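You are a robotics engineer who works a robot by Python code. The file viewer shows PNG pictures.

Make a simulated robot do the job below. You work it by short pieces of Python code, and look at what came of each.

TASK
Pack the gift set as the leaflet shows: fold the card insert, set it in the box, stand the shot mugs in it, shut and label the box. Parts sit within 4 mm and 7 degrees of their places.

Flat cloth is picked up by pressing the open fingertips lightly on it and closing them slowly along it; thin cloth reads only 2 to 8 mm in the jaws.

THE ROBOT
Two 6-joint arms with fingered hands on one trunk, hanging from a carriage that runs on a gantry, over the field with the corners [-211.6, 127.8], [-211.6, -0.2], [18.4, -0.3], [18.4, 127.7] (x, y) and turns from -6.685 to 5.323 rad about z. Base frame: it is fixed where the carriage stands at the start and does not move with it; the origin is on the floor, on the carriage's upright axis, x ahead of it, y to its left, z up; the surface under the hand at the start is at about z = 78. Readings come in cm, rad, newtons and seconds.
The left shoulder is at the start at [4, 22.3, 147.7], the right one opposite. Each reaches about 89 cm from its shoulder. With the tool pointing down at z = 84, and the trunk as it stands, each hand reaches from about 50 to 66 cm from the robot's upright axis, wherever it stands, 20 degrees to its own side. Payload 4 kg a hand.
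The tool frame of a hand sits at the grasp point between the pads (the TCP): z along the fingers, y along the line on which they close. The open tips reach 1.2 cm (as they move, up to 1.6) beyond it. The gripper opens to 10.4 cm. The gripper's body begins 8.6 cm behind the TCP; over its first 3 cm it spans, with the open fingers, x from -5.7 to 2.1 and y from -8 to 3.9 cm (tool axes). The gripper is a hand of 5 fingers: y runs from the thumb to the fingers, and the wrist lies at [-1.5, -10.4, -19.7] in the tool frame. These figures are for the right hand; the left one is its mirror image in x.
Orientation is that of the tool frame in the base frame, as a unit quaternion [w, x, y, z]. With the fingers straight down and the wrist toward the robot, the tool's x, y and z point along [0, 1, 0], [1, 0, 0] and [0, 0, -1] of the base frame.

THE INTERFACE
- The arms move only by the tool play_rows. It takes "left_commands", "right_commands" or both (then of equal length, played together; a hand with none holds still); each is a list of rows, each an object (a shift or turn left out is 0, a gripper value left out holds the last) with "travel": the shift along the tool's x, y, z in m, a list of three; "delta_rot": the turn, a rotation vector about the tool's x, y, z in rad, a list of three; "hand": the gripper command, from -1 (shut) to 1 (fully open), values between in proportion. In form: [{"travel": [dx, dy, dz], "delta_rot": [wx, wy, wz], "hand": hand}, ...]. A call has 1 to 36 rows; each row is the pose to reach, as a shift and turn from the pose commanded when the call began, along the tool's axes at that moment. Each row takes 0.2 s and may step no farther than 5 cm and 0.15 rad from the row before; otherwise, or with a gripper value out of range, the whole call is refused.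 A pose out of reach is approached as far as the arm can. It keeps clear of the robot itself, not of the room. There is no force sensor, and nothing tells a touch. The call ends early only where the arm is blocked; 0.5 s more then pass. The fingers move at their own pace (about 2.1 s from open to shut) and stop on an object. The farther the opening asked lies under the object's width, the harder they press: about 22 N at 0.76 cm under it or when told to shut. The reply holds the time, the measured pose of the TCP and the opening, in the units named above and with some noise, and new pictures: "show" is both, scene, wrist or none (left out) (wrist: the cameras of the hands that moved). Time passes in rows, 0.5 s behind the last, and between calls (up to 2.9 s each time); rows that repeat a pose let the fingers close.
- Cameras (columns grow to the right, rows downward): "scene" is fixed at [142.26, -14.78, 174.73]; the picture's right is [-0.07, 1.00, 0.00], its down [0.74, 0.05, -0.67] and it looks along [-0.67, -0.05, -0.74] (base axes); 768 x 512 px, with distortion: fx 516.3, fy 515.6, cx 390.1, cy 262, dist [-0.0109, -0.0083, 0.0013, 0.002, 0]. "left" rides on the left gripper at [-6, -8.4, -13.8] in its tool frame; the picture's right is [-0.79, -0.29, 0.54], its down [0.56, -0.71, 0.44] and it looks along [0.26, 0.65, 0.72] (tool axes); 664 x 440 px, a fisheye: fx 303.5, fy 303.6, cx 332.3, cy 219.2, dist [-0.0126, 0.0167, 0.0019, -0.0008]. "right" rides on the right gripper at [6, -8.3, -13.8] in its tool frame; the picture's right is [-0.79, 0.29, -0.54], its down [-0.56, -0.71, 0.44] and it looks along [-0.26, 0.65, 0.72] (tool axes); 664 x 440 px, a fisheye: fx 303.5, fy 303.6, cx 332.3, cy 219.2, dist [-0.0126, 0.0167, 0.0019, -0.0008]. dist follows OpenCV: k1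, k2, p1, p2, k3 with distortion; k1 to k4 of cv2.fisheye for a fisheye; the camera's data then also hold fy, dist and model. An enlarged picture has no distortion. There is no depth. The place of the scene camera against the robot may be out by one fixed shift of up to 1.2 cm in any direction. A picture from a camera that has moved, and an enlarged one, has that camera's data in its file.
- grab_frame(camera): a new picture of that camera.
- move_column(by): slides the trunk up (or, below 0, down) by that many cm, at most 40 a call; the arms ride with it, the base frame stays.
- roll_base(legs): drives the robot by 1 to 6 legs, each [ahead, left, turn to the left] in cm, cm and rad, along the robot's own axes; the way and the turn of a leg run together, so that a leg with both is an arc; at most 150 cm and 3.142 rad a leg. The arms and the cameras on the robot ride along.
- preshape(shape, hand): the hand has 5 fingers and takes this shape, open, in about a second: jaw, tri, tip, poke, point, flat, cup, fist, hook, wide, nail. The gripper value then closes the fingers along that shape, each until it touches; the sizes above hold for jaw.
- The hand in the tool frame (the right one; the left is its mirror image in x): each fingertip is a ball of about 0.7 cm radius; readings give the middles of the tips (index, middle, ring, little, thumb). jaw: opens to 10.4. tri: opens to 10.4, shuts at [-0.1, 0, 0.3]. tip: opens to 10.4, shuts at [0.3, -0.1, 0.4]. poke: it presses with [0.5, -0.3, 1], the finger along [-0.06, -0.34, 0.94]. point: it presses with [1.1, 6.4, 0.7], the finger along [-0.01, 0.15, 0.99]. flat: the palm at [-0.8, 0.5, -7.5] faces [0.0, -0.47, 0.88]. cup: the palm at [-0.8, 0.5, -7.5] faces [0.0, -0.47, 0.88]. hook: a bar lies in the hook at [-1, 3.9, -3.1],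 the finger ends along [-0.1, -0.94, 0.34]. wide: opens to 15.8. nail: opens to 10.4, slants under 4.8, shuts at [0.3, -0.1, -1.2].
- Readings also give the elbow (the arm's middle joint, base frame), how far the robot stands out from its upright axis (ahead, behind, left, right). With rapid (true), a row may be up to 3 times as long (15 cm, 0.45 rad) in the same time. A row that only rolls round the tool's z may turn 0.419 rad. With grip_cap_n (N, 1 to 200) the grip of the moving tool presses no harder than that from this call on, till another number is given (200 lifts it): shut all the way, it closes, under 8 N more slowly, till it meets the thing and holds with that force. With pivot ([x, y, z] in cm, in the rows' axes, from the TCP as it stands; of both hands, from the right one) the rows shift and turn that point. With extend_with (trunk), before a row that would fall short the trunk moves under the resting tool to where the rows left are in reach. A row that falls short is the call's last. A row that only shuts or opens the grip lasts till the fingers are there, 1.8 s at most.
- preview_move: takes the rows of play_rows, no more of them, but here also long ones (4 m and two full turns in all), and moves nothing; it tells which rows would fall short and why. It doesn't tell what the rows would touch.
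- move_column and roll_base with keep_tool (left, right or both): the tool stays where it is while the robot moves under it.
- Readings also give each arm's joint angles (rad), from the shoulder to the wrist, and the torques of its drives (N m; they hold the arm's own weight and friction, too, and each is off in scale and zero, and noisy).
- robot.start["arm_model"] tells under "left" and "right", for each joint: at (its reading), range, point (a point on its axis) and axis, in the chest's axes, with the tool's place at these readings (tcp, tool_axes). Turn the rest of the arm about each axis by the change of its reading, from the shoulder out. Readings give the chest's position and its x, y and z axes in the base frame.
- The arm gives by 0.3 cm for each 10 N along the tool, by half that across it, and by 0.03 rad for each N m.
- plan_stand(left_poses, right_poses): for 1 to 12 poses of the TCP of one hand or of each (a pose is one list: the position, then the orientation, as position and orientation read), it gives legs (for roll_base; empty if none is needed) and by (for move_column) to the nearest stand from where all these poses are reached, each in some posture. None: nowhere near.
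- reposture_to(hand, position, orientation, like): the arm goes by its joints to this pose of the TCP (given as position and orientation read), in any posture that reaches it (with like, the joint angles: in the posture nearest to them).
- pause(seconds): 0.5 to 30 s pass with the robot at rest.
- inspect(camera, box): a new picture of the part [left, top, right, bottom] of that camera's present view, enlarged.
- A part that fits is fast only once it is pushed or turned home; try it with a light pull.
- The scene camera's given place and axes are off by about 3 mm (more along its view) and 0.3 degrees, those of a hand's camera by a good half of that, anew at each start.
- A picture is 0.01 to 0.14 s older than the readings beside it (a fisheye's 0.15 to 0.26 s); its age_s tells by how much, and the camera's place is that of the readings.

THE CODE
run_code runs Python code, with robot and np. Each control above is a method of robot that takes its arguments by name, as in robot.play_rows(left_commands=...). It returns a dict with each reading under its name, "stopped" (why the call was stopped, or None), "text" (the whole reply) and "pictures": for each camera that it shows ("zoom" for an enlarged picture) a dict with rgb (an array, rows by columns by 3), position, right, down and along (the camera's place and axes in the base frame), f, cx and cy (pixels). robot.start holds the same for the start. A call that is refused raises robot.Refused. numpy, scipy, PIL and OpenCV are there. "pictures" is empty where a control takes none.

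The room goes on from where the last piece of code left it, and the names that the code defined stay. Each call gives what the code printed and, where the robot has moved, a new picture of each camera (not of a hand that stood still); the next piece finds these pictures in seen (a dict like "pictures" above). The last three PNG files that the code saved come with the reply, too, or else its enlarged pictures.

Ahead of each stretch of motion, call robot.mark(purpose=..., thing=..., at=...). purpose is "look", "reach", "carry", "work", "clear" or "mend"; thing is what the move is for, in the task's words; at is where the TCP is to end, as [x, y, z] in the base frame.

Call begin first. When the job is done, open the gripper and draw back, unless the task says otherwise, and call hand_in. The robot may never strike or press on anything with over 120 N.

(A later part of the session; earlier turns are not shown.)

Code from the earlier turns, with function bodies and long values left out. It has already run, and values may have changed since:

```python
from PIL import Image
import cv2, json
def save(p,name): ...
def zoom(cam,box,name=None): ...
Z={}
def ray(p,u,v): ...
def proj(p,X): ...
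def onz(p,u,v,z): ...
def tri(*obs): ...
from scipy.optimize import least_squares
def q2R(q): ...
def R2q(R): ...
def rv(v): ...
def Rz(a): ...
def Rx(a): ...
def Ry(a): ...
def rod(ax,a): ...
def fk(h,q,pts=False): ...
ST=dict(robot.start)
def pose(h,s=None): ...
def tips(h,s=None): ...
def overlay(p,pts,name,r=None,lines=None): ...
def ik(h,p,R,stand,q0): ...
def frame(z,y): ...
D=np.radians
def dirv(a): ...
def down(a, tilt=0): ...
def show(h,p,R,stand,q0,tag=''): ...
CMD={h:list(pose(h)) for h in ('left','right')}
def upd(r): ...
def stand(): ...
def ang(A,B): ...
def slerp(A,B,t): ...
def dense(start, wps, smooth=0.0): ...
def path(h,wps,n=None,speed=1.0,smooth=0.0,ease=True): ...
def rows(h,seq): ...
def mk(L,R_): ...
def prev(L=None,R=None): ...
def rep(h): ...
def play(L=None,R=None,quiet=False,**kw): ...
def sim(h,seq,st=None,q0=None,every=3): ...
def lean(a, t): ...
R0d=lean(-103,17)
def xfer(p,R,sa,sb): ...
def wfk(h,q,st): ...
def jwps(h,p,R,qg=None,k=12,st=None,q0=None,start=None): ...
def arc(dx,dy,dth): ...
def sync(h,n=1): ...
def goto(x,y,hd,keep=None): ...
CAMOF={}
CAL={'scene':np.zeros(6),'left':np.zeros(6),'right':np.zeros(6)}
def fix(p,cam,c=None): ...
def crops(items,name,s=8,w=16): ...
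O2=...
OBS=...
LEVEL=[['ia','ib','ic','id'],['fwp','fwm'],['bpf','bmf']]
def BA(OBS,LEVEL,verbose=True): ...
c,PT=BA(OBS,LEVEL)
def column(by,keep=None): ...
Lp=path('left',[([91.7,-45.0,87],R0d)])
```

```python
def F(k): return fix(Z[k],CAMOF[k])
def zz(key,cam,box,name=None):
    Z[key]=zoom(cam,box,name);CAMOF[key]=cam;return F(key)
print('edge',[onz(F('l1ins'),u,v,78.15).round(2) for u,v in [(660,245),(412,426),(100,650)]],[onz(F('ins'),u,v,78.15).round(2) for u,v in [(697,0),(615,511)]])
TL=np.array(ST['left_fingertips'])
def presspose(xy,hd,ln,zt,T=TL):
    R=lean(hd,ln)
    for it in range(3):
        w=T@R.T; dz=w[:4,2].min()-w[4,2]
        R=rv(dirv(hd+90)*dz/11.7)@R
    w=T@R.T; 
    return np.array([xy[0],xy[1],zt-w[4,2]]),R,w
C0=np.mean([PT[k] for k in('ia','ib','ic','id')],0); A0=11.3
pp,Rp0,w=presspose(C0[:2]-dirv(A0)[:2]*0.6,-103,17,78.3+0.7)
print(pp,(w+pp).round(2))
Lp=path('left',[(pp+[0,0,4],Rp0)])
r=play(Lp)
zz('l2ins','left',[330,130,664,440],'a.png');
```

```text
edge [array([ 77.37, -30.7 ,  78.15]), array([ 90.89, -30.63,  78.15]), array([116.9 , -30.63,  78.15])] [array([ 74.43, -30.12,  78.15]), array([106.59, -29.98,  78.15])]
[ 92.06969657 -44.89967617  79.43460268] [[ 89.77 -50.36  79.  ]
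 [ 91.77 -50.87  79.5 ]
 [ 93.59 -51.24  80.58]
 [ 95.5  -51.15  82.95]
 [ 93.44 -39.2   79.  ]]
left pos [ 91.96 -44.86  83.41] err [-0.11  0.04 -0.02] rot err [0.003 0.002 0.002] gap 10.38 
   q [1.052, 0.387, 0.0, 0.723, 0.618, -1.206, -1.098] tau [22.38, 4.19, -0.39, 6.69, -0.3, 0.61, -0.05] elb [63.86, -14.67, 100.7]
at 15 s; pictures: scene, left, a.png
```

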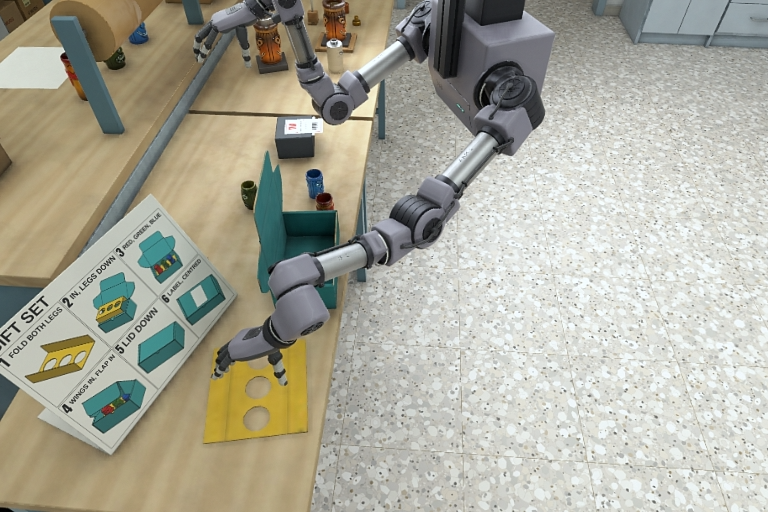

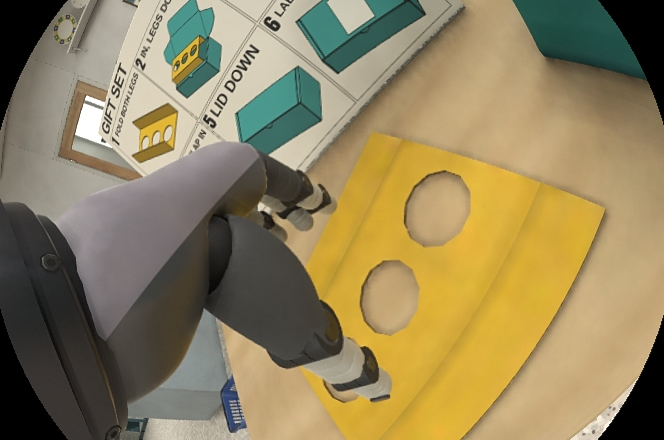

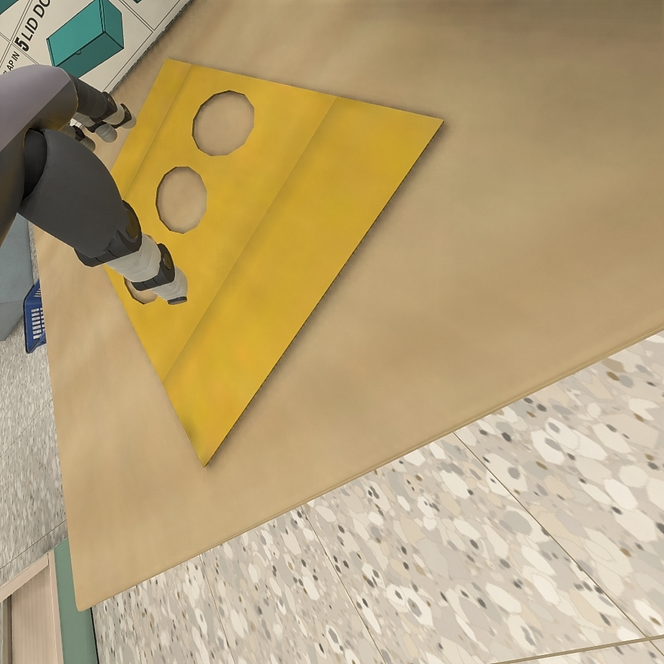

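```python
zz('l2a','left',[350,110,420,180]);zz('l2b','left',[570,175,640,245]);
for k,n in(('l2a','ia'),('l2b','ib'),('l2ins','ic')): print(proj(F(k),PT[n]))
crops([(k,*proj(F(k),PT[n]).round(0)) for k,n in(('l2a','ia'),('l2b','ib'),('l2ins','ic'))],'a.png',s=5,w=25)
```

```text
[214.51877123 237.99623529]
[279.60063245 331.31217723]
[205.00676982 466.0631126 ]
at 15 s; pictures: a.png
```

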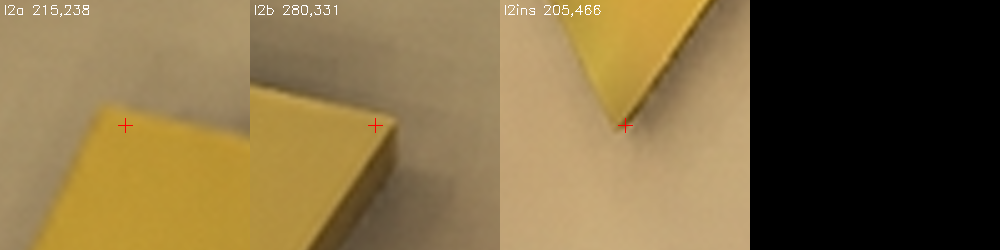

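```python
OBS['ia'].append(('l2a',211.4,233.6));OBS['ib'].append(('l2b',284.4,329.8));OBS['ic'].append(('l2ins',203.8,466.6))
c,PT=BA(OBS,LEVEL);CAL.update(c)
ZC=PT['ia'][2]
C0=np.mean([PT[k] for k in('ia','ib','ic','id')],0)
pp,Rp0,w=presspose(C0[:2]-dirv(A0)[:2]*0.6,-103,17,ZC+0.7)
r=play(path('left',[(pp+[0,0,0.8],Rp0),(pp+[0,0,-0.1],Rp0)],n=4))
print(ST['left_fingertips'],tips('left').round(2))
```

```text
scene [ 3.377e-01  4.311e-01  7.670e-02 -1.000e-04  2.000e-03 -5.100e-03]
left [-0.0234  0.0526  0.0186 -0.0016 -0.0002 -0.0002]
right [ 0.0295  0.0304 -0.1481 -0.003   0.0008 -0.0014]
ia [ 84.08 -56.61  78.44] [0.15 0.18 0.18]
ib [ 80.19 -37.1   78.43] [0.15 0.15 0.18]
ic [101.15 -32.93  78.44] [0.18 0.17 0.18]
id [105.07 -52.38  78.44] [0.19 0.2  0.18]
fwp [ 70.95 -31.68  86.39] [0.14 0.15 0.16]
fwm [ 46.99 -34.31  86.38] [0.15 0.14 0.16]
bpf [ 71.32 -31.5   86.52] [0.14 0.15 0.16]
bmf [ 46.59 -34.19  86.51] [0.15 0.14 0.16]
bmb [ 48.38 -47.91  86.75] [0.78 0.33 0.74]
red [ 41.14 -38.53  85.37] [0.15 0.14 0.18]
blue [ 31.25 -42.93  85.2 ] [0.15 0.15 0.21]
{} 5.406749216819467
left pos [ 91.8  -44.78  79.4 ] err [-0.23  0.09 -0.07] rot err [0.001 0.    0.001] gap 10.39 
   q [1.052, 0.377, 0.0, 0.602, 0.639, -1.103, -1.168] tau [22.03, 4.22, -0.51, 6.63, -0.32, 0.55, -0.03] elb [64.1, -14.71, 100.39]
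[[-1.15, 5.82, 0.3], [0.97, 5.88, 0.43], [3.06, 5.87, -0.06], [5.52, 5.43, -1.81], [-0.02, -5.87, 0.25]] [[ 89.51 -50.24  78.96]
 [ 91.51 -50.75  79.46]
 [ 93.33 -51.12  80.53]
 [ 95.24 -51.03  82.91]
 [ 93.16 -39.08  78.97]]
at 16 s; pictures: scene, left
```

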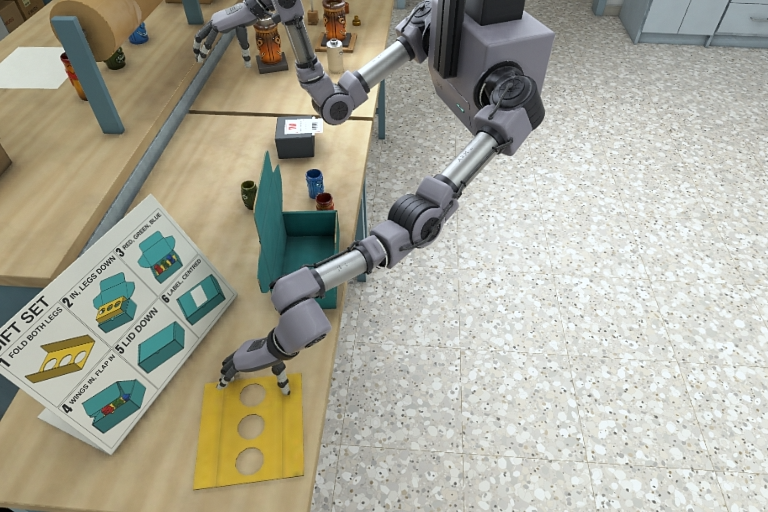

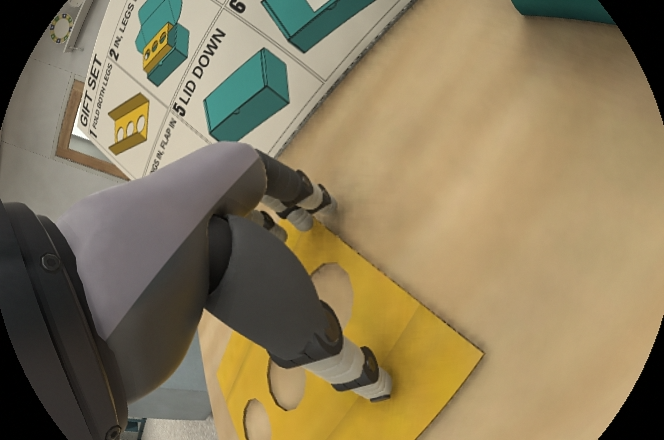

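```python
zz('s3','scene',[170,350,330,500],'a.png')
zz('s3b','scene',[200,360,300,410],'b.png')
zz('l3','left',[270,160,500,440],'c.png')
print(r['text'])
```

```text
time: 15.8
left_position: [91.8, -44.78, 79.4]
left_orientation: [0.032, 0.983, -0.109, 0.145]
left_finger_gap: 10.39
left_shape: jaw
left_fingertips: [[-1.15, 5.82, 0.3], [0.97, 5.88, 0.43], [3.06, 5.87, -0.06], [5.52, 5.43, -1.81], [-0.02, -5.87, 0.25]]
left_joint angles: [1.052, 0.377, 0.0, 0.602, 0.639, -1.103, -1.168]
left_joint torques: [22.03, 4.22, -0.51, 6.63, -0.32, 0.55, -0.03]
left_elbow: [64.1, -14.71, 100.39]
right_position: [22.71, -64.51, 112.92]
right_orientation: [0.168, 0.96, 0.22, 0.038]
right_finger_gap: 10.38
right_shape: jaw
right_fingertips: [[1.06, 5.77, 0.32], [-1.02, 5.92, 0.43], [-3.08, 5.93, -0.03], [-5.58, 5.48, -1.73], [0.0, -5.93, 0.25]]
right_joint angles: [1.021, -0.119, 0.0, 1.93, -0.129, -1.957, -0.044]
right_joint torques: [18.38, -0.62, 0.07, 3.5, -0.06, 0.98, 0.12]
right_elbow: [16.8, -39.41, 98.7]
left joints allow a turn about the tool's z of: [0.0, -2.094]
trunk travel left (down, up): [-31.0, 49.0]
robot x, y, heading: [18.07, -0.31, -1.117]
stands out: [80.8, 9.4, 55.6, 30.2]
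chest position: [18.13, -0.02, 113.73]
chest axes: [[0.4366, -0.8996, 0.0], [0.8996, 0.4366, 0.0], [0.0, 0.0, 1.0]]
at 16 s; pictures: a.png, b.png, c.png
```

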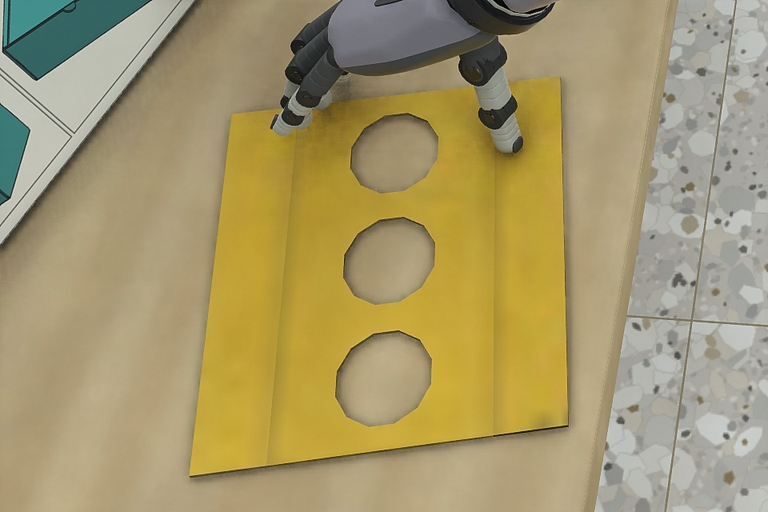

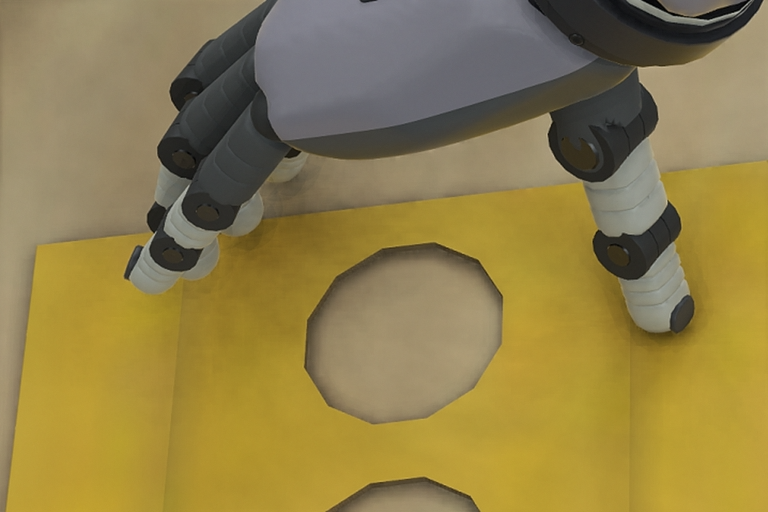

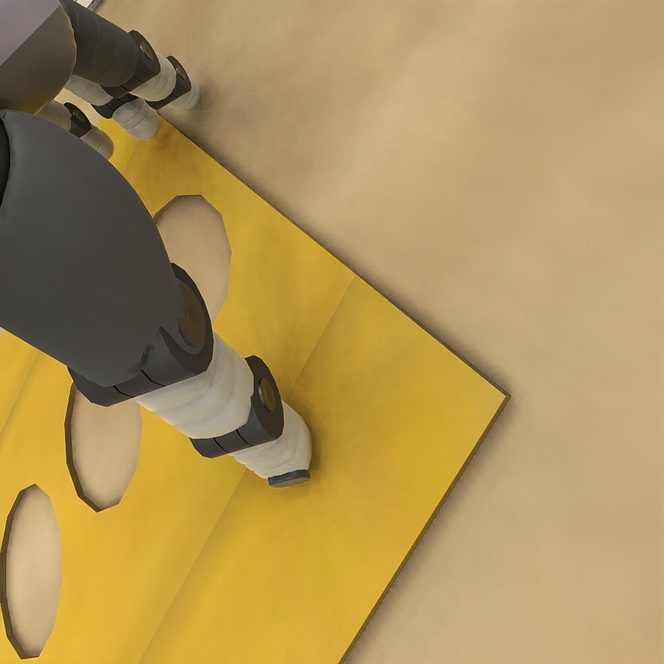

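```python
def cardpose(k,uvs,z=None):
    z=z or ZC
    P=np.array([onz(F(k),u,v,z) for u,v in uvs]); print(P.round(2))
    d=(P[2]-P[1])+(P[3]-P[0]); return P.mean(0),np.degrees(np.arctan2(d[1],d[0]))
C1,A1=cardpose('s3',[(231,114),(560,76),(568,425),(190,475)]); print(C1,A1,C1-C0,np.degrees(np.arctan2(*(C1-C0)[1::-1])))
print(onz(F('l3'),508,395,ZC))
T=tips('left')
zz('s3c','scene',[208,366,250,394]);zz('s3d','scene',[265,372,307,400])
zz('l3a','left',[270,170,350,250]);zz('l3b','left',[335,340,415,420])
ims=[]
for k in('s3c','s3d','l3a','l3b'):
    overlay(F(k),T,'t.png',0.7); ims.append(np.array(Image.open('t.png')))
Image.fromarray(np.hstack(ims[:2])).save('a.png');Image.fromarray(np.hstack(ims[2:])).save('b.png')
```

```text
[[ 92.64 -55.98  78.44]
 [ 88.58 -36.49  78.44]
 [109.53 -32.11  78.44]
 [113.54 -51.53  78.44]]
[101.07211911 -44.02917657  78.43752448] 11.906763162367596 [8.44911056e+00 7.25190874e-01 1.64354536e-03] 4.905698982360055
[ 88.43659134 -36.61888391  78.43752448]
at 16 s; pictures: t.png, a.png, b.png
```

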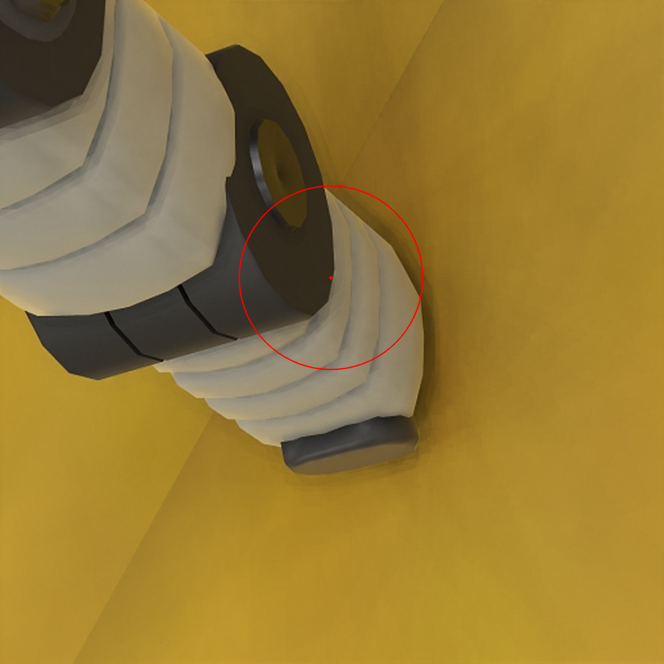

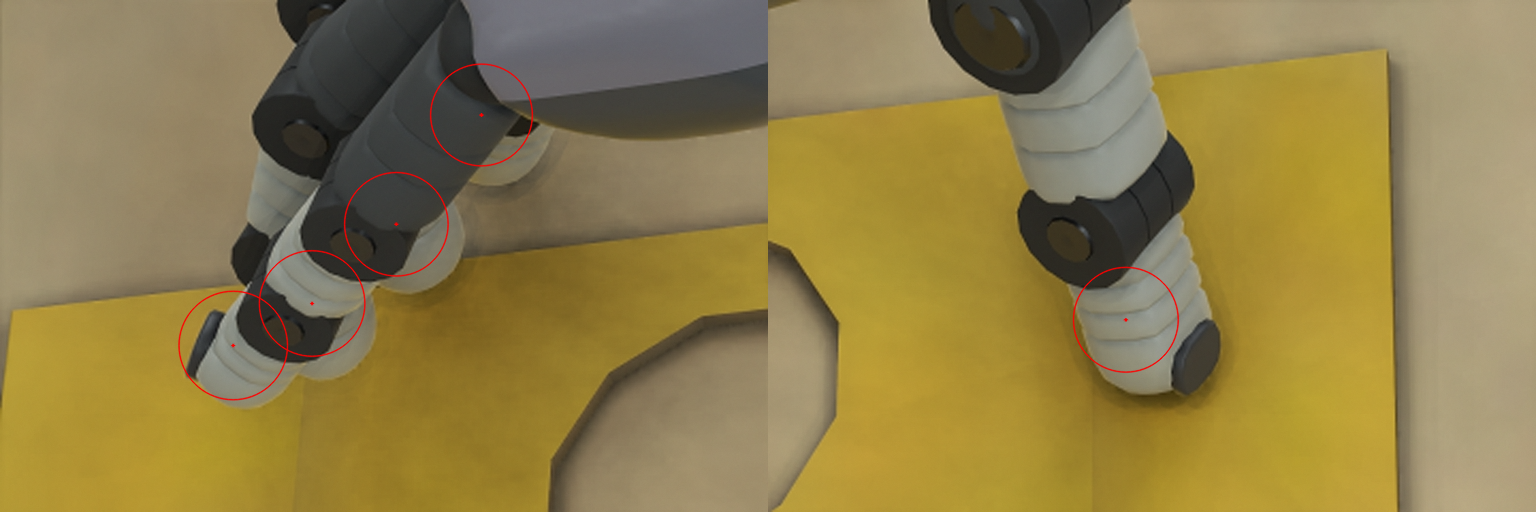

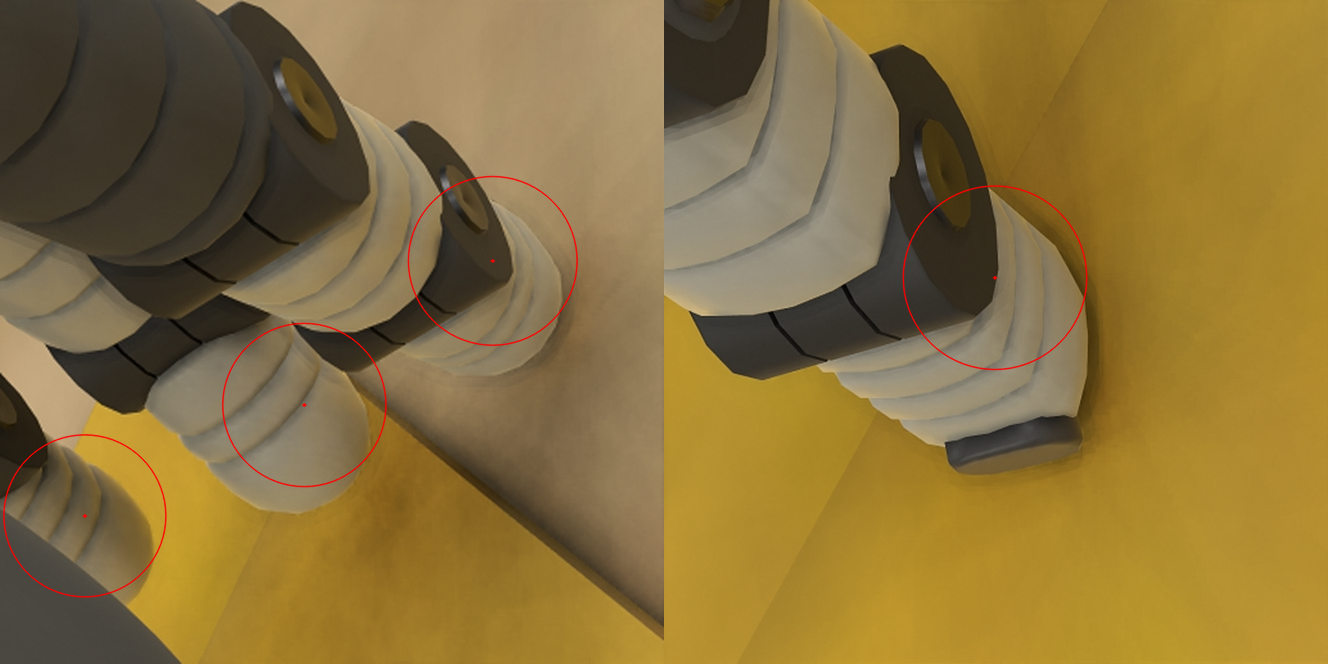

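```python
robot.mark(purpose='mend',thing='card insert',at=[92,-44.9,79.2])
r=play(path('left',[(CMD['left'][0]+[0,0,-0.1],CMD['left'][1])],n=2))
print(ST['left_fingertips'],tips('left').round(2))
```

```text
left pos [ 91.92 -44.82  79.25] err [-0.11  0.05 -0.12] rot err [ 0.003 -0.     0.002] gap 10.37 
   q [1.054, 0.375, 0.0, 0.599, 0.639, -1.101, -1.169] tau [21.84, 4.1, -0.45, 6.4, -0.26, 0.53, -0.06] elb [64.11, -14.51, 100.82]
[[-1.15, 5.82, 0.3], [0.97, 5.88, 0.43], [3.06, 5.87, -0.06], [5.52, 5.43, -1.81], [-0.02, -5.99, 0.14]] [[ 89.63 -50.28  78.8 ]
 [ 91.63 -50.79  79.29]
 [ 93.45 -51.16  80.37]
 [ 95.36 -51.08  82.75]
 [ 93.28 -38.99  78.93]]
at 16 s; pictures: scene
```

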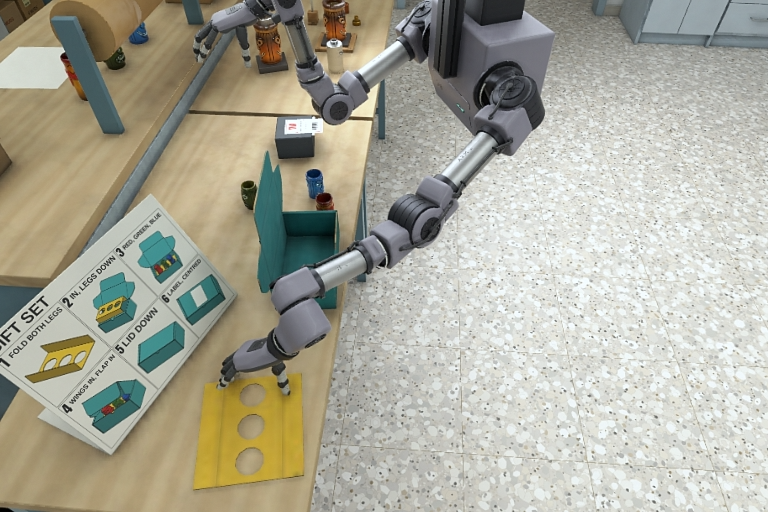

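```python
ZC=78.23; ZT=78.08
def thumbpose(txy,hd,ln,zt,zf,T=TL):
    R=lean(hd,ln)
    for it in range(3):
        w=T@R.T; dz=w[:4,2].min()-w[4,2]-(zf-zt)
        R=rv(dirv(hd+90)*dz/11.7)@R
    w=T@R.T
    return np.array([txy[0],txy[1],zt])-w[4],R
t0=CMD['left'][0]+CMD['left'][1]@TL[4]; print(t0)
W=[thumbpose(t0[:2],-103,17,78.65,79.4)]
for s in (0.25,0.5,0.75,1):
    W.append(thumbpose(t0[:2]*(1-s)+np.array([85.7,-40])*s,-103+14*s,17-12*s,78.6,79.5))
Lp=path('left',W[:1],n=2)
old=CMD['left'];CMD['left']=list(W[0]);Lp+=path('left',W[1:],n=10);CMD['left']=old
sim('left',Lp)
robot.mark(purpose='mend',thing='card insert',at=Lp[-1][0].round(1).tolist())
r=play(Lp); print(ST['left_fingertips'],tips('left').round(2))
zz('s4','scene',[170,310,330,480],'a.png');
```

```text
[ 93.40521409 -39.17523024  78.93752448]
   2 [ 91.8 -44.9  79.5] e0.0 [ 0.99  0.4   0.69  0.72 -1.1  -1.15] elb [ 64. -13.  99.] wr [ 90. -32.  98.]
   5 [ 89.7 -45.2  79.4] e0.0 [ 0.93  0.38  0.83  0.68 -1.14 -0.96] elb [ 63. -13.  97.] wr [ 89. -33.  98.]
   8 [ 87.4 -45.6  79.4] e0.0 [ 0.88  0.35  0.93  0.62 -1.18 -0.78] elb [ 62. -13.  95.] wr [ 87. -33.  98.]
   11 [ 85.8 -45.8  79.4] e0.0 [ 0.85  0.33  0.99  0.59 -1.21 -0.66] elb [ 62. -13.  94.] wr [ 85. -34.  98.]
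left rows 12 worst 0.01 jump 0.07
left pos [ 85.8  -45.72  79.55] err [0.   0.1  0.17] rot err [ 0.005 -0.002 -0.003] gap 10.21 
   q [0.846, 0.332, 0.0, 0.995, 0.586, -1.218, -0.66] tau [17.96, 3.96, -0.4, 5.67, 0.22, 0.24, 0.1] elb [61.48, -12.74, 94.47]
[[-1.15, 5.82, 0.3], [0.97, 5.88, 0.43], [3.06, 5.87, -0.06], [5.52, 5.43, -1.81], [-0.01, -5.92, 0.17]] [[ 84.76 -51.57  79.64]
 [ 86.89 -51.59  79.71]
 [ 88.92 -51.5   80.38]
 [ 91.21 -50.86  82.3 ]
 [ 85.72 -39.84  78.88]]
at 19 s; pictures: scene, left, a.png
```

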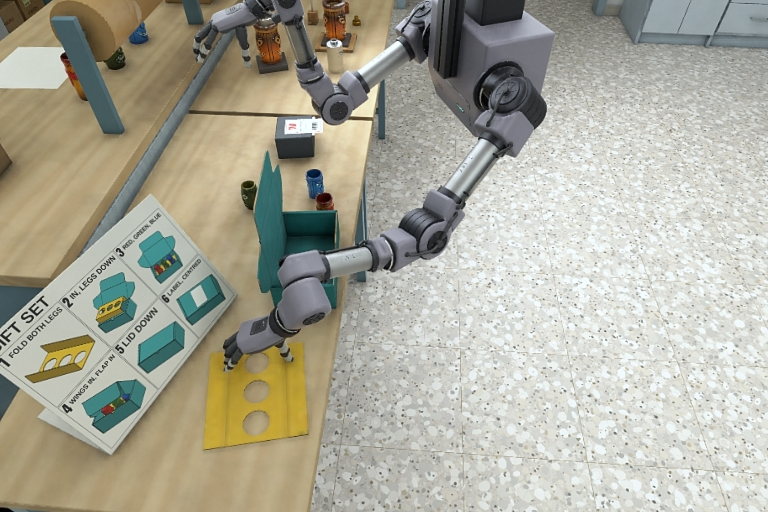

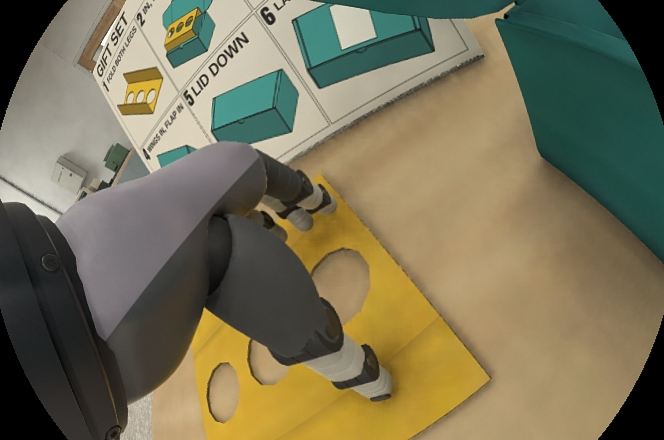

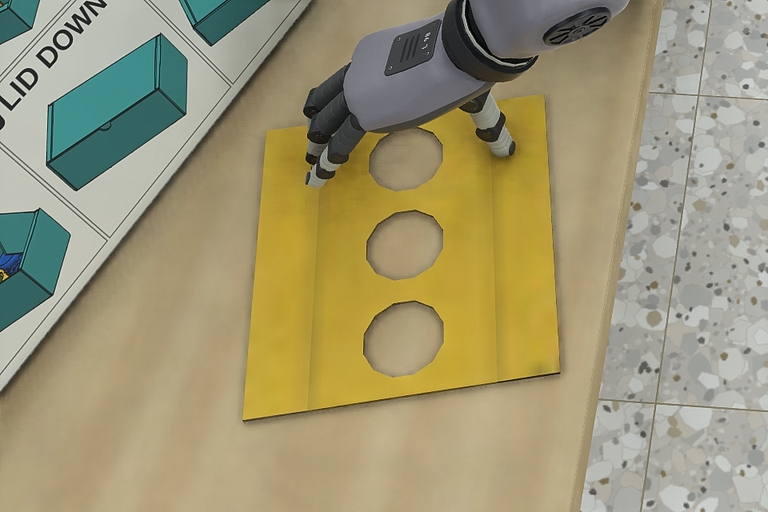

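```python
C1,A1=cardpose('s4',[(266,129),(544,95),(559,372.5),(243,419.5)],78.4); print(C1,A1)
HD=A1-90-24
cxy=C1[:2]-dirv(A1)[:2]*0.8
txy=cxy-dirv(HD)[:2]*5.87
Pa=thumbpose(txy,HD,15,80.0,80.4);Pb=thumbpose(txy,HD,15,78.65,79.3);Pc=thumbpose(txy,HD,15,78.55,78.65)
print((TL@Pc[1].T+Pc[0]).round(2))
Lp=path('left',[(CMD['left'][0]+[0.3,0,1.4],CMD['left'][1]),Pa],n=5)+[(*Pb,1),(*Pb,1),(*Pc,1)]
sim('left',Lp,every=1)
robot.mark(purpose='reach',thing='card insert',at=Lp[-1][0].round(1).tolist())
r=play(Lp); print(ST['left_fingertips'],tips('left').round(2))
zz('s5','scene',[170,310,330,480],'a.png');
```

```text
[[ 85.32 -57.01  78.4 ]
 [ 80.97 -37.57  78.4 ]
 [101.77 -32.73  78.4 ]
 [106.25 -51.99  78.4 ]]
[ 93.57671001 -44.8233075   78.4       ] 13.298974486291526
[[ 90.66 -50.53  78.65]
 [ 92.69 -50.96  79.08]
 [ 94.56 -51.26  80.09]
 [ 96.55 -51.1   82.4 ]
 [ 93.89 -39.24  78.55]]
   0 [ 86.4 -45.8  80.8] e0.0 [ 0.87  0.34  0.99  0.59 -1.23 -0.67] elb [ 62. -13.  95.] wr [ 86. -34. 100.]
   1 [ 88.  -45.6  80.7] e0.0 [ 0.91  0.35  0.9   0.61 -1.21 -0.78] elb [ 63. -13.  96.] wr [ 87. -33. 100.]
   2 [ 89.6 -45.4  80.7] e0.0 [ 0.96  0.37  0.81  0.63 -1.18 -0.89] elb [ 63. -14.  98.] wr [ 89. -33.  99.]
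   3 [ 91.2 -45.2  80.7] e0.0 [ 1.03  0.38  0.68  0.65 -1.14 -1.02] elb [ 64. -14. 100.] wr [ 90. -33.  99.]
   4 [ 92.8 -45.   80.6] e0.0 [ 1.13  0.39  0.49  0.66 -1.08 -1.17] elb [ 65. -15. 103.] wr [ 91. -33.  99.]
   5 [ 92.8 -45.   79.4] e0.0 [ 1.13  0.39  0.44  0.7  -1.03 -1.21] elb [ 65. -15. 103.] wr [ 91. -32.  98.]
   6 [ 92.8 -45.   79.4] e0.0 [ 1.13  0.39  0.44  0.7  -1.03 -1.21] elb [ 65. -15. 103.] wr [ 91. -32.  98.]
   7 [ 92.8 -45.   79. ] e0.2 [ 1.18  0.37  0.36  0.64 -1.02 -1.22] elb [ 65. -16. 104.] wr [ 91. -33.  98.]
left rows 8 worst 0.25 jump 0.20
left pos [ 92.6  -44.89  79.23] err [-0.16  0.1   0.21] rot err [-0.001 -0.002 -0.   ] gap 10.32 
   q [1.278, 0.374, 0.0, 0.18, 0.649, -0.951, -1.292] tau [19.32, 2.21, -0.43, 4.23, -0.23, -0.18, 0.02] elb [65.03, -16.85, 107.33]
[[-1.12, 5.87, 0.3], [0.97, 5.88, 0.43], [3.06, 5.87, -0.06], [5.52, 5.43, -1.81], [0.09, -5.92, 0.04]] [[ 90.52 -50.49  78.87]
 [ 92.54 -50.86  79.29]
 [ 94.4  -51.17  80.31]
 [ 96.39 -51.01  82.62]
 [ 93.79 -39.1   78.99]]
at 21 s; pictures: scene, left, a.png
```

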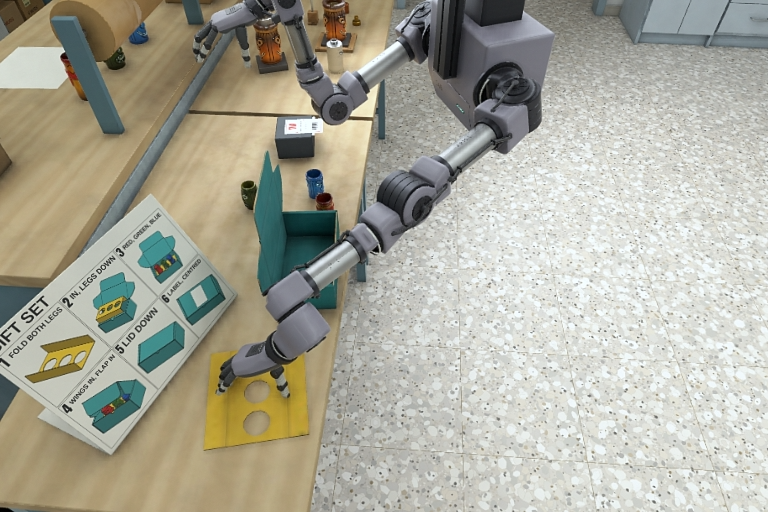

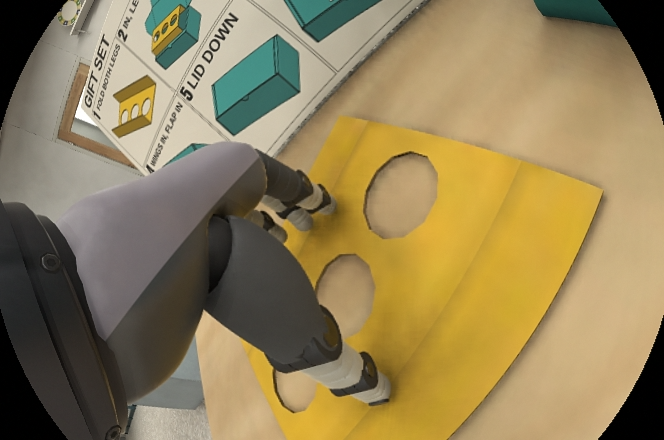

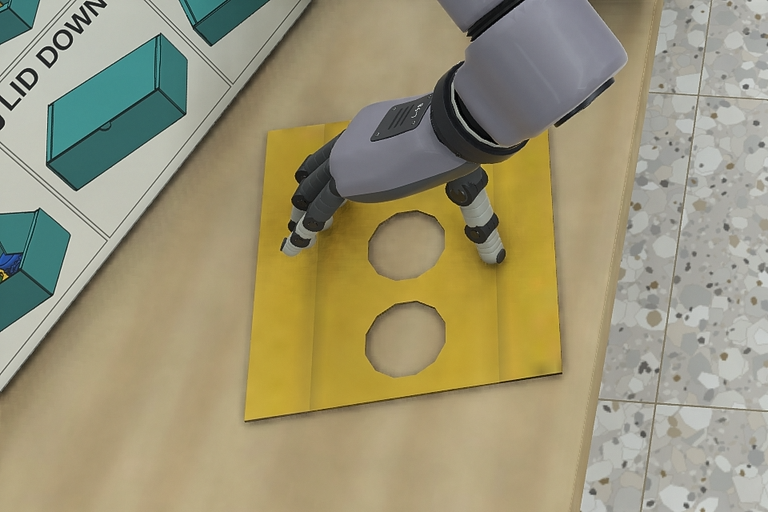

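```python
C2=np.array([84.6,-35.3]);A2=95
tloc=(Rz(-D(A1))@np.r_[txy-C1[:2],0])
W=[]
for s in np.linspace(0,1,9)[1:]:
    A=A1+(A2-A1)*s; Cc=C1[:2]*(1-s)+C2*s
    W.append(thumbpose(Cc+(Rz(D(A))@tloc)[:2],HD+(A-A1),15*(1-s)**1.5,78.5,78.65))
Lp=path('left',W,n=20)
sim('left',Lp)
for p,R,g in Lp[3::4]: print('cam',(p+R@[-6.3,-9,-14.6]).round(1))
robot.mark(purpose='carry',thing='card insert',at=Lp[-1][0].round(1).tolist())
r=play(Lp); print(ST['left_fingertips'],tips('left').round(2))
zz('s6','scene',[220,300,380,430],'a.png');
```

```text
1 [ 92.2 -44.5  79. ] e51.5 [ 1.62  0.81  0.05 -2.36  1.64 -2.98] elb [ 73.  -4. 118.] wr [101. -17. 122.]
   2 [ 91.8 -44.   79. ] e58.4 [ 1.7   0.65  0.05 -1.91  1.09 -2.98] elb [ 70.  -9. 120.] wr [ 96. -24. 128.]
   3 [ 91.3 -43.6  79. ] e29.6 [ 1.2   0.53  0.09 -2.35  0.84 -2.98] elb [ 68. -12. 106.] wr [ 91. -32.  99.]
   4 [ 90.8 -43.1  79. ] e23.9 [ 1.04  0.53  0.42 -2.43  0.95 -2.98] elb [ 68. -11. 101.] wr [ 90. -33.  99.]
   5 [ 90.4 -42.6  78.9] e20.0 [ 0.94  0.54  0.61 -2.48  1.   -2.98] elb [67. -9. 98.] wr [ 88. -32.  99.]
   6 [ 89.9 -42.1  78.9] e16.8 [ 0.87  0.54  0.74 -2.52  1.04 -2.98] elb [67. -8. 97.] wr [ 87. -32.  99.]
   7 [ 89.5 -41.7  78.9] e13.9 [ 0.82  0.55  0.84 -2.57  1.07 -2.98] elb [66. -7. 96.] wr [ 85. -32.  99.]
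   8 [ 89.1 -41.2  78.9] e11.2 [ 0.77  0.55  0.93 -2.61  1.09 -2.98] elb [66. -6. 95.] wr [ 84. -32.  99.]
   9 [ 88.6 -40.7  78.9] e8.6 [ 0.74  0.55  1.   -2.66  1.12 -2.98] elb [66. -6. 94.] wr [ 83. -31.  99.]
   10 [ 88.2 -40.2  78.9] e6.2 [ 0.7   0.56  1.07 -2.7   1.15 -2.98] elb [66. -5. 93.] wr [ 82. -31.  99.]
   11 [ 87.7 -39.7  78.9] e3.8 [ 0.68  0.56  1.13 -2.75  1.18 -2.98] elb [65. -4. 93.] wr [ 81. -31.  98.]
   12 [ 87.3 -39.2  78.9] e1.6 [ 0.65  0.56  1.18 -2.79  1.22 -2.98] elb [65. -4. 92.] wr [ 80. -31.  98.]
   14 [ 86.4 -38.2  78.9] e1.2 [ 0.61  0.55  1.28 -2.84  1.29 -2.86] elb [65. -3. 91.] wr [ 78. -31.  99.]
   15 [ 86.  -37.7  78.9] e2.6 [ 0.59  0.55  1.33 -2.84  1.34 -2.76] elb [64. -3. 91.] wr [ 77. -31.  99.]
   16 [ 85.6 -37.2  78.9] e4.0 [ 0.58  0.55  1.38 -2.84  1.38 -2.67] elb [64. -3. 91.] wr [ 76. -31.  99.]
   17 [ 85.1 -36.7  78.9] e5.5 [ 0.56  0.54  1.42 -2.84  1.44 -2.59] elb [64. -3. 90.] wr [ 75. -31. 100.]
   18 [ 84.8 -36.3  78.9] e6.6 [ 0.56  0.53  1.45 -2.84  1.48 -2.53] elb [64. -3. 90.] wr [ 74. -31. 100.]
   19 [ 84.7 -36.1  78.9] e7.0 [ 0.55  0.53  1.46 -2.84  1.5  -2.5 ] elb [64. -3. 90.] wr [ 74. -30. 100.]
left rows 20 worst 58.42 jump 3.00
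cam [ 81.7 -34.6  91.7]
cam [ 78.6 -35.8  92.4]
cam [ 76.2 -37.   92.8]
cam [ 74.6 -38.1  93.1]
cam [ 73.7 -39.   93.3]
left pos [ 92.56 -44.65  79.23] err [ 7.89 -8.57  0.32] rot err [ 0.132 -0.226 -1.332] gap 10.23 
   q [1.353, 0.367, 0.0, 0.035, 0.62, -0.866, -1.25] tau [18.49, 0.88, -0.4, 3.49, 0.02, -0.21, 0.13] elb [65.15, -17.51, 109.68]
[[-1.13, 5.69, 0.41], [0.97, 5.88, 0.43], [3.06, 5.87, -0.06], [5.52, 5.43, -1.81], [0.09, -5.92, 0.04]] [[ 90.96 -50.22  78.77]
 [ 92.97 -50.61  79.27]
 [ 94.87 -50.77  80.24]
 [ 96.88 -50.46  82.52]
 [ 93.29 -38.78  78.99]]
at 22 s; pictures: scene, left, a.png
```

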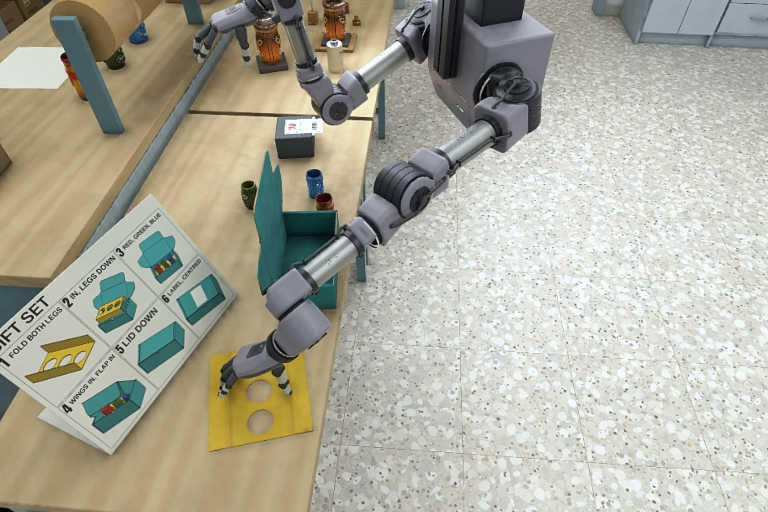

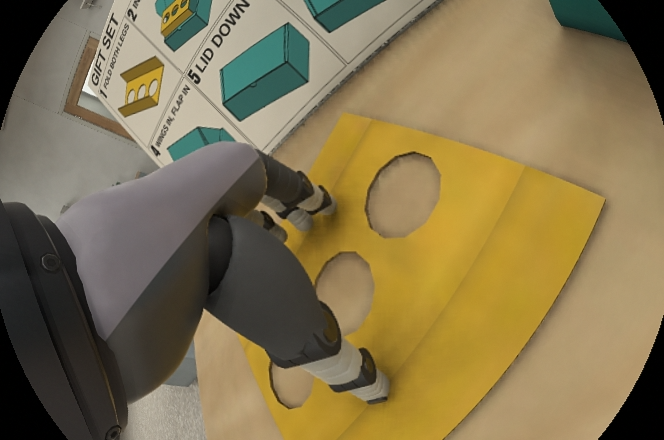

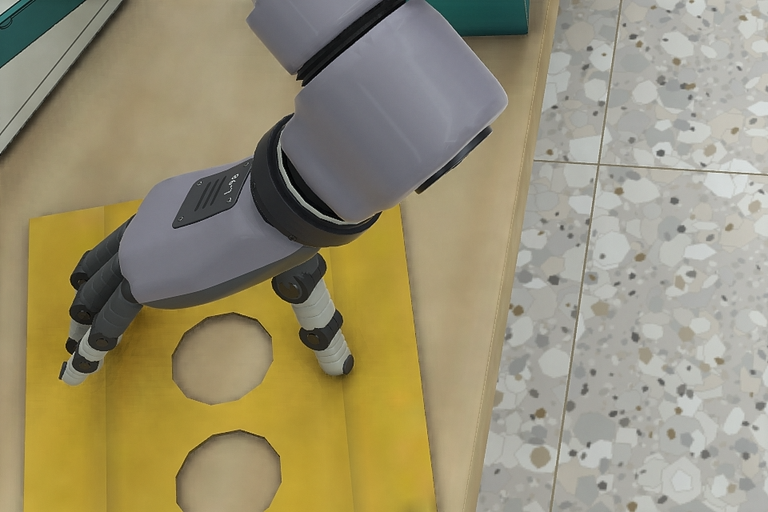

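```python
print(r['text'][:900])
sync('left')
p0,R0=CMD['left']
d=np.array([-0.8,0.6,0])
for k in (0.0,0.5,1,2,4):
    print(k); prev([(p0+d*k,R0,1)]);
```

```text
time: 22.4
left_position: [92.56, -44.65, 79.23]
left_orientation: [0.025, 0.991, -0.051, 0.12]
left_finger_gap: 10.23
left_shape: jaw
left_fingertips: [[-1.13, 5.69, 0.41], [0.97, 5.88, 0.43], [3.06, 5.87, -0.06], [5.52, 5.43, -1.81], [0.09, -5.92, 0.04]]
left_joint angles: [1.353, 0.367, 0.0, 0.035, 0.62, -0.866, -1.25]
left_joint torques: [18.49, 0.88, -0.4, 3.49, 0.02, -0.21, 0.13]
left_elbow: [65.15, -17.51, 109.68]
left hand out of reach, approached as far as the arm can: row 3 (row 3: joint 3 at its end (1 is at the shoulder); short by 0.8 cm and 0.087 rad)
right_position: [22.78, -64.46, 112.98]
right_orientation: [0.168, 0.96, 0.22, 0.039]
right_finger_gap: 10.38
right_shape: jaw
right_fingertips: [[1.06, 5.77, 0.32], [-1.02, 5.92, 0.43], [-3.08, 5.93, -0.03], [-5.58, 5.48, -1.73], [0.0, -5.93, 0.25]]
right_joint angles: [1.025, -0.119, 0.0, 1.929, -0.129, -1.958, -0.044]
right_
0.0
every row is in reach
left fingertips at the last pose, as now bent (base frame): [[90.7, -50.1, 78.5], [92.7, -50.5, 78.9], [94.7, -50.7, 79.8], [96.6, -50.4, 82.1], [93.0, -38.6, 78.6]]
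0.5
left hand would fall short: row 1 (row 1: joint 3 at its end (1 is at the shoulder); short by 0.5 cm and 0.0 rad; another posture of the arm reaches the last pose; with extend_with the robot looks for a place from which the rows are in reach)
left fingertips at the last pose, as now bent (base frame): [[90.3, -49.8, 78.5], [92.3, -50.2, 78.9], [94.3, -50.3, 79.8], [96.2, -50.1, 82.1], [92.6, -38.3, 78.6]]
1
left hand would fall short: row 1 (row 1: joint 3 at its end (1 is at the shoulder); short by 1.0 cm and 0.0 rad; another posture of the arm reaches the last pose; with extend_with the robot looks for a place from which the rows are in reach)
left fingertips at the last pose, as now bent (base frame): [[89.9, -49.5, 78.5], [91.9, -49.9, 78.9], [93.9, -50.1, 79.8], [95.8, -49.8, 82.1], [92.2, -38.0, 78.6]]
2
left hand would fall short: row 1 (row 1: joint 3 at its end (1 is at the shoulder); short by 2.0 cm and 0.0 rad; another posture of the arm reaches the last pose; with extend_with the robot looks for a place from which the rows are in reach)
left fingertips at the last pose, as now bent (base frame): [[89.1, -48.9, 78.5], [91.1, -49.3, 78.9], [93.1, -49.5, 79.8], [95.0, -49.2, 82.1], [91.4, -37.4, 78.6]]
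4
left hand would fall short: row 1 (row 1: joint 3 at its end (1 is at the shoulder); short by 4.0 cm and 0.0 rad; another posture of the arm reaches the last pose; with extend_with the robot looks for a place from which the rows are in reach)
left fingertips at the last pose, as now bent (base frame): [[87.5, -47.7, 78.5], [89.5, -48.1, 78.9], [91.4, -48.3, 79.8], [93.4, -48.0, 82.1], [89.8, -36.2, 78.6]]
at 22 s; pictures: scene
```

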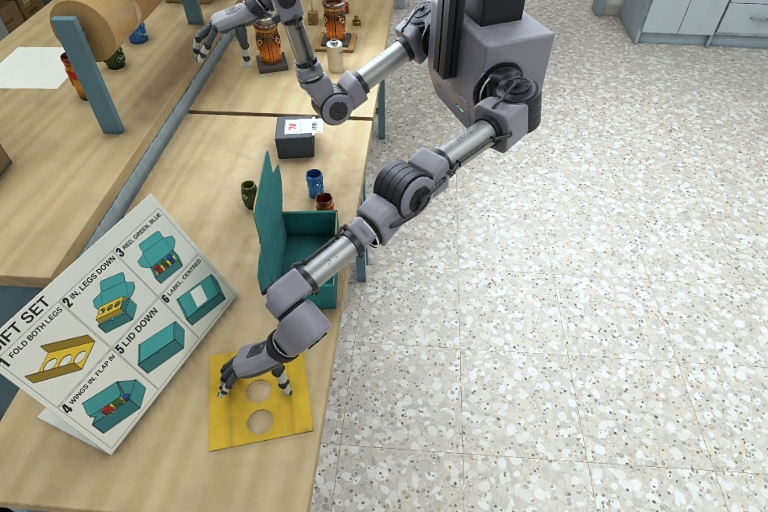

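```python
import re
def getcmd(h,verbose=True):
    r=robot.preview_move(**{h+'_commands':[dict(travel=[0,0,0],delta_rot=[0,0,0])]})
    m=re.search(h+r' fingertips at the last pose[^:]*: (\[\[.*?\]\])',r['text']); T=np.array(json.loads(m.group(1)))
    return T
print(getcmd('left'))
p0,R0=pose('left'); yv=R0[:,1]; HDn=np.degrees(np.arctan2(yv[1],yv[0])); print(HDn)
Pn=thumbpose([93.05,-38.65],HDn,18,78.6,78.7)
q1,e,_=ik('left',*Pn,stand(),[1.0,.39,0,.7,.66,-1.08,-1.17]);print(q1.round(3),e)
q0=np.array(ST['left_joint angles'])
for t in np.linspace(0,1,6):
    T,O,_=wfk('left',q0*(1-t)+q1*t,stand()); print((T+O@TL[0]).round(2),(T+O@TL[4]).round(2))
```

```text
[[ 90.7 -50.1  78.5]
 [ 92.7 -50.5  78.9]
 [ 94.7 -50.7  79.8]
 [ 96.6 -50.4  82.1]
 [ 93.  -38.6  78.6]]
-96.15324469270799
[ 0.951  0.369  0.     0.769  0.561 -1.081 -0.985] 0.005920009086484141
[ 90.95 -50.26  78.81] [ 93.26 -38.74  78.68]
[ 91.68 -50.54  78.66] [ 93.94 -39.02  78.53]
[ 92.01 -50.67  78.59] [ 94.26 -39.15  78.45]
[ 91.97 -50.66  78.57] [ 94.21 -39.13  78.44]
[ 91.54 -50.49  78.61] [ 93.81 -38.96  78.49]
[ 90.74 -50.16  78.7 ] [ 93.05 -38.65  78.6 ]
at 22 s; pictures: scene
```

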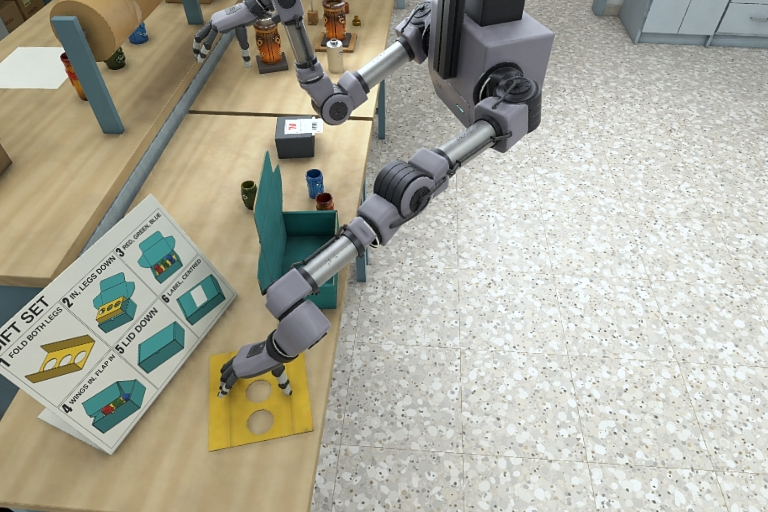

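```python
Pn=thumbpose([93.05,-38.65],HDn,17,78.7,78.8)
q1,e,_=ik('left',*Pn,stand(),[1.0,.39,0,.7,.66,-1.08,-1.17]);print(q1.round(3),e)
robot.mark(purpose='mend',thing='card insert',at=Pn[0].round(1).tolist())
r=upd(robot.reposture_to(hand='left',position=Pn[0].tolist(),orientation=R2q(Pn[1]),like=q1.tolist()))
CMD['left']=list(Pn); rep('left'); print(r['stopped'],ST['time'],ST['left_fingertips'],tips('left').round(2)); print(getcmd('left'),(TL@Pn[1].T+Pn[0]).round(2))
zz('s6','scene',[170,310,330,480],'a.png');
```

```text
[ 0.972  0.371  0.     0.739  0.57  -1.087 -0.992] 0.003469372549625473
left pos [ 92.51 -44.48  79.37] err [ 0.14 -0.01  0.19] rot err [ 0.004 -0.001 -0.001] gap 9.9 
   q [0.986, 0.37, 0.0, 0.712, 0.567, -1.08, -1.0] tau [19.64, 4.73, -0.46, 6.21, -0.05, 0.26, 0.09] elb [63.95, -13.99, 98.47]
None 24.1 [[-1.13, 5.76, 0.35], [0.97, 5.88, 0.43], [3.06, 5.87, -0.06], [5.52, 5.43, -1.81], [0.08, -5.62, 0.2]] [[ 90.91 -50.12  78.91]
 [ 92.92 -50.44  79.46]
 [ 94.77 -50.59  80.54]
 [ 96.65 -50.27  82.91]
 [ 93.25 -38.92  79.  ]]
[[ 90.8 -50.1  78.8]
 [ 92.8 -50.4  79.3]
 [ 94.7 -50.6  80.3]
 [ 96.5 -50.3  82.7]
 [ 93.1 -38.8  78.8]] [[ 90.74 -50.16  78.8 ]
 [ 92.79 -50.42  79.3 ]
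 [ 94.64 -50.57  80.38]
 [ 96.52 -50.23  82.75]
 [ 93.05 -38.65  78.7 ]]
at 24 s; pictures: scene, left, a.png
```

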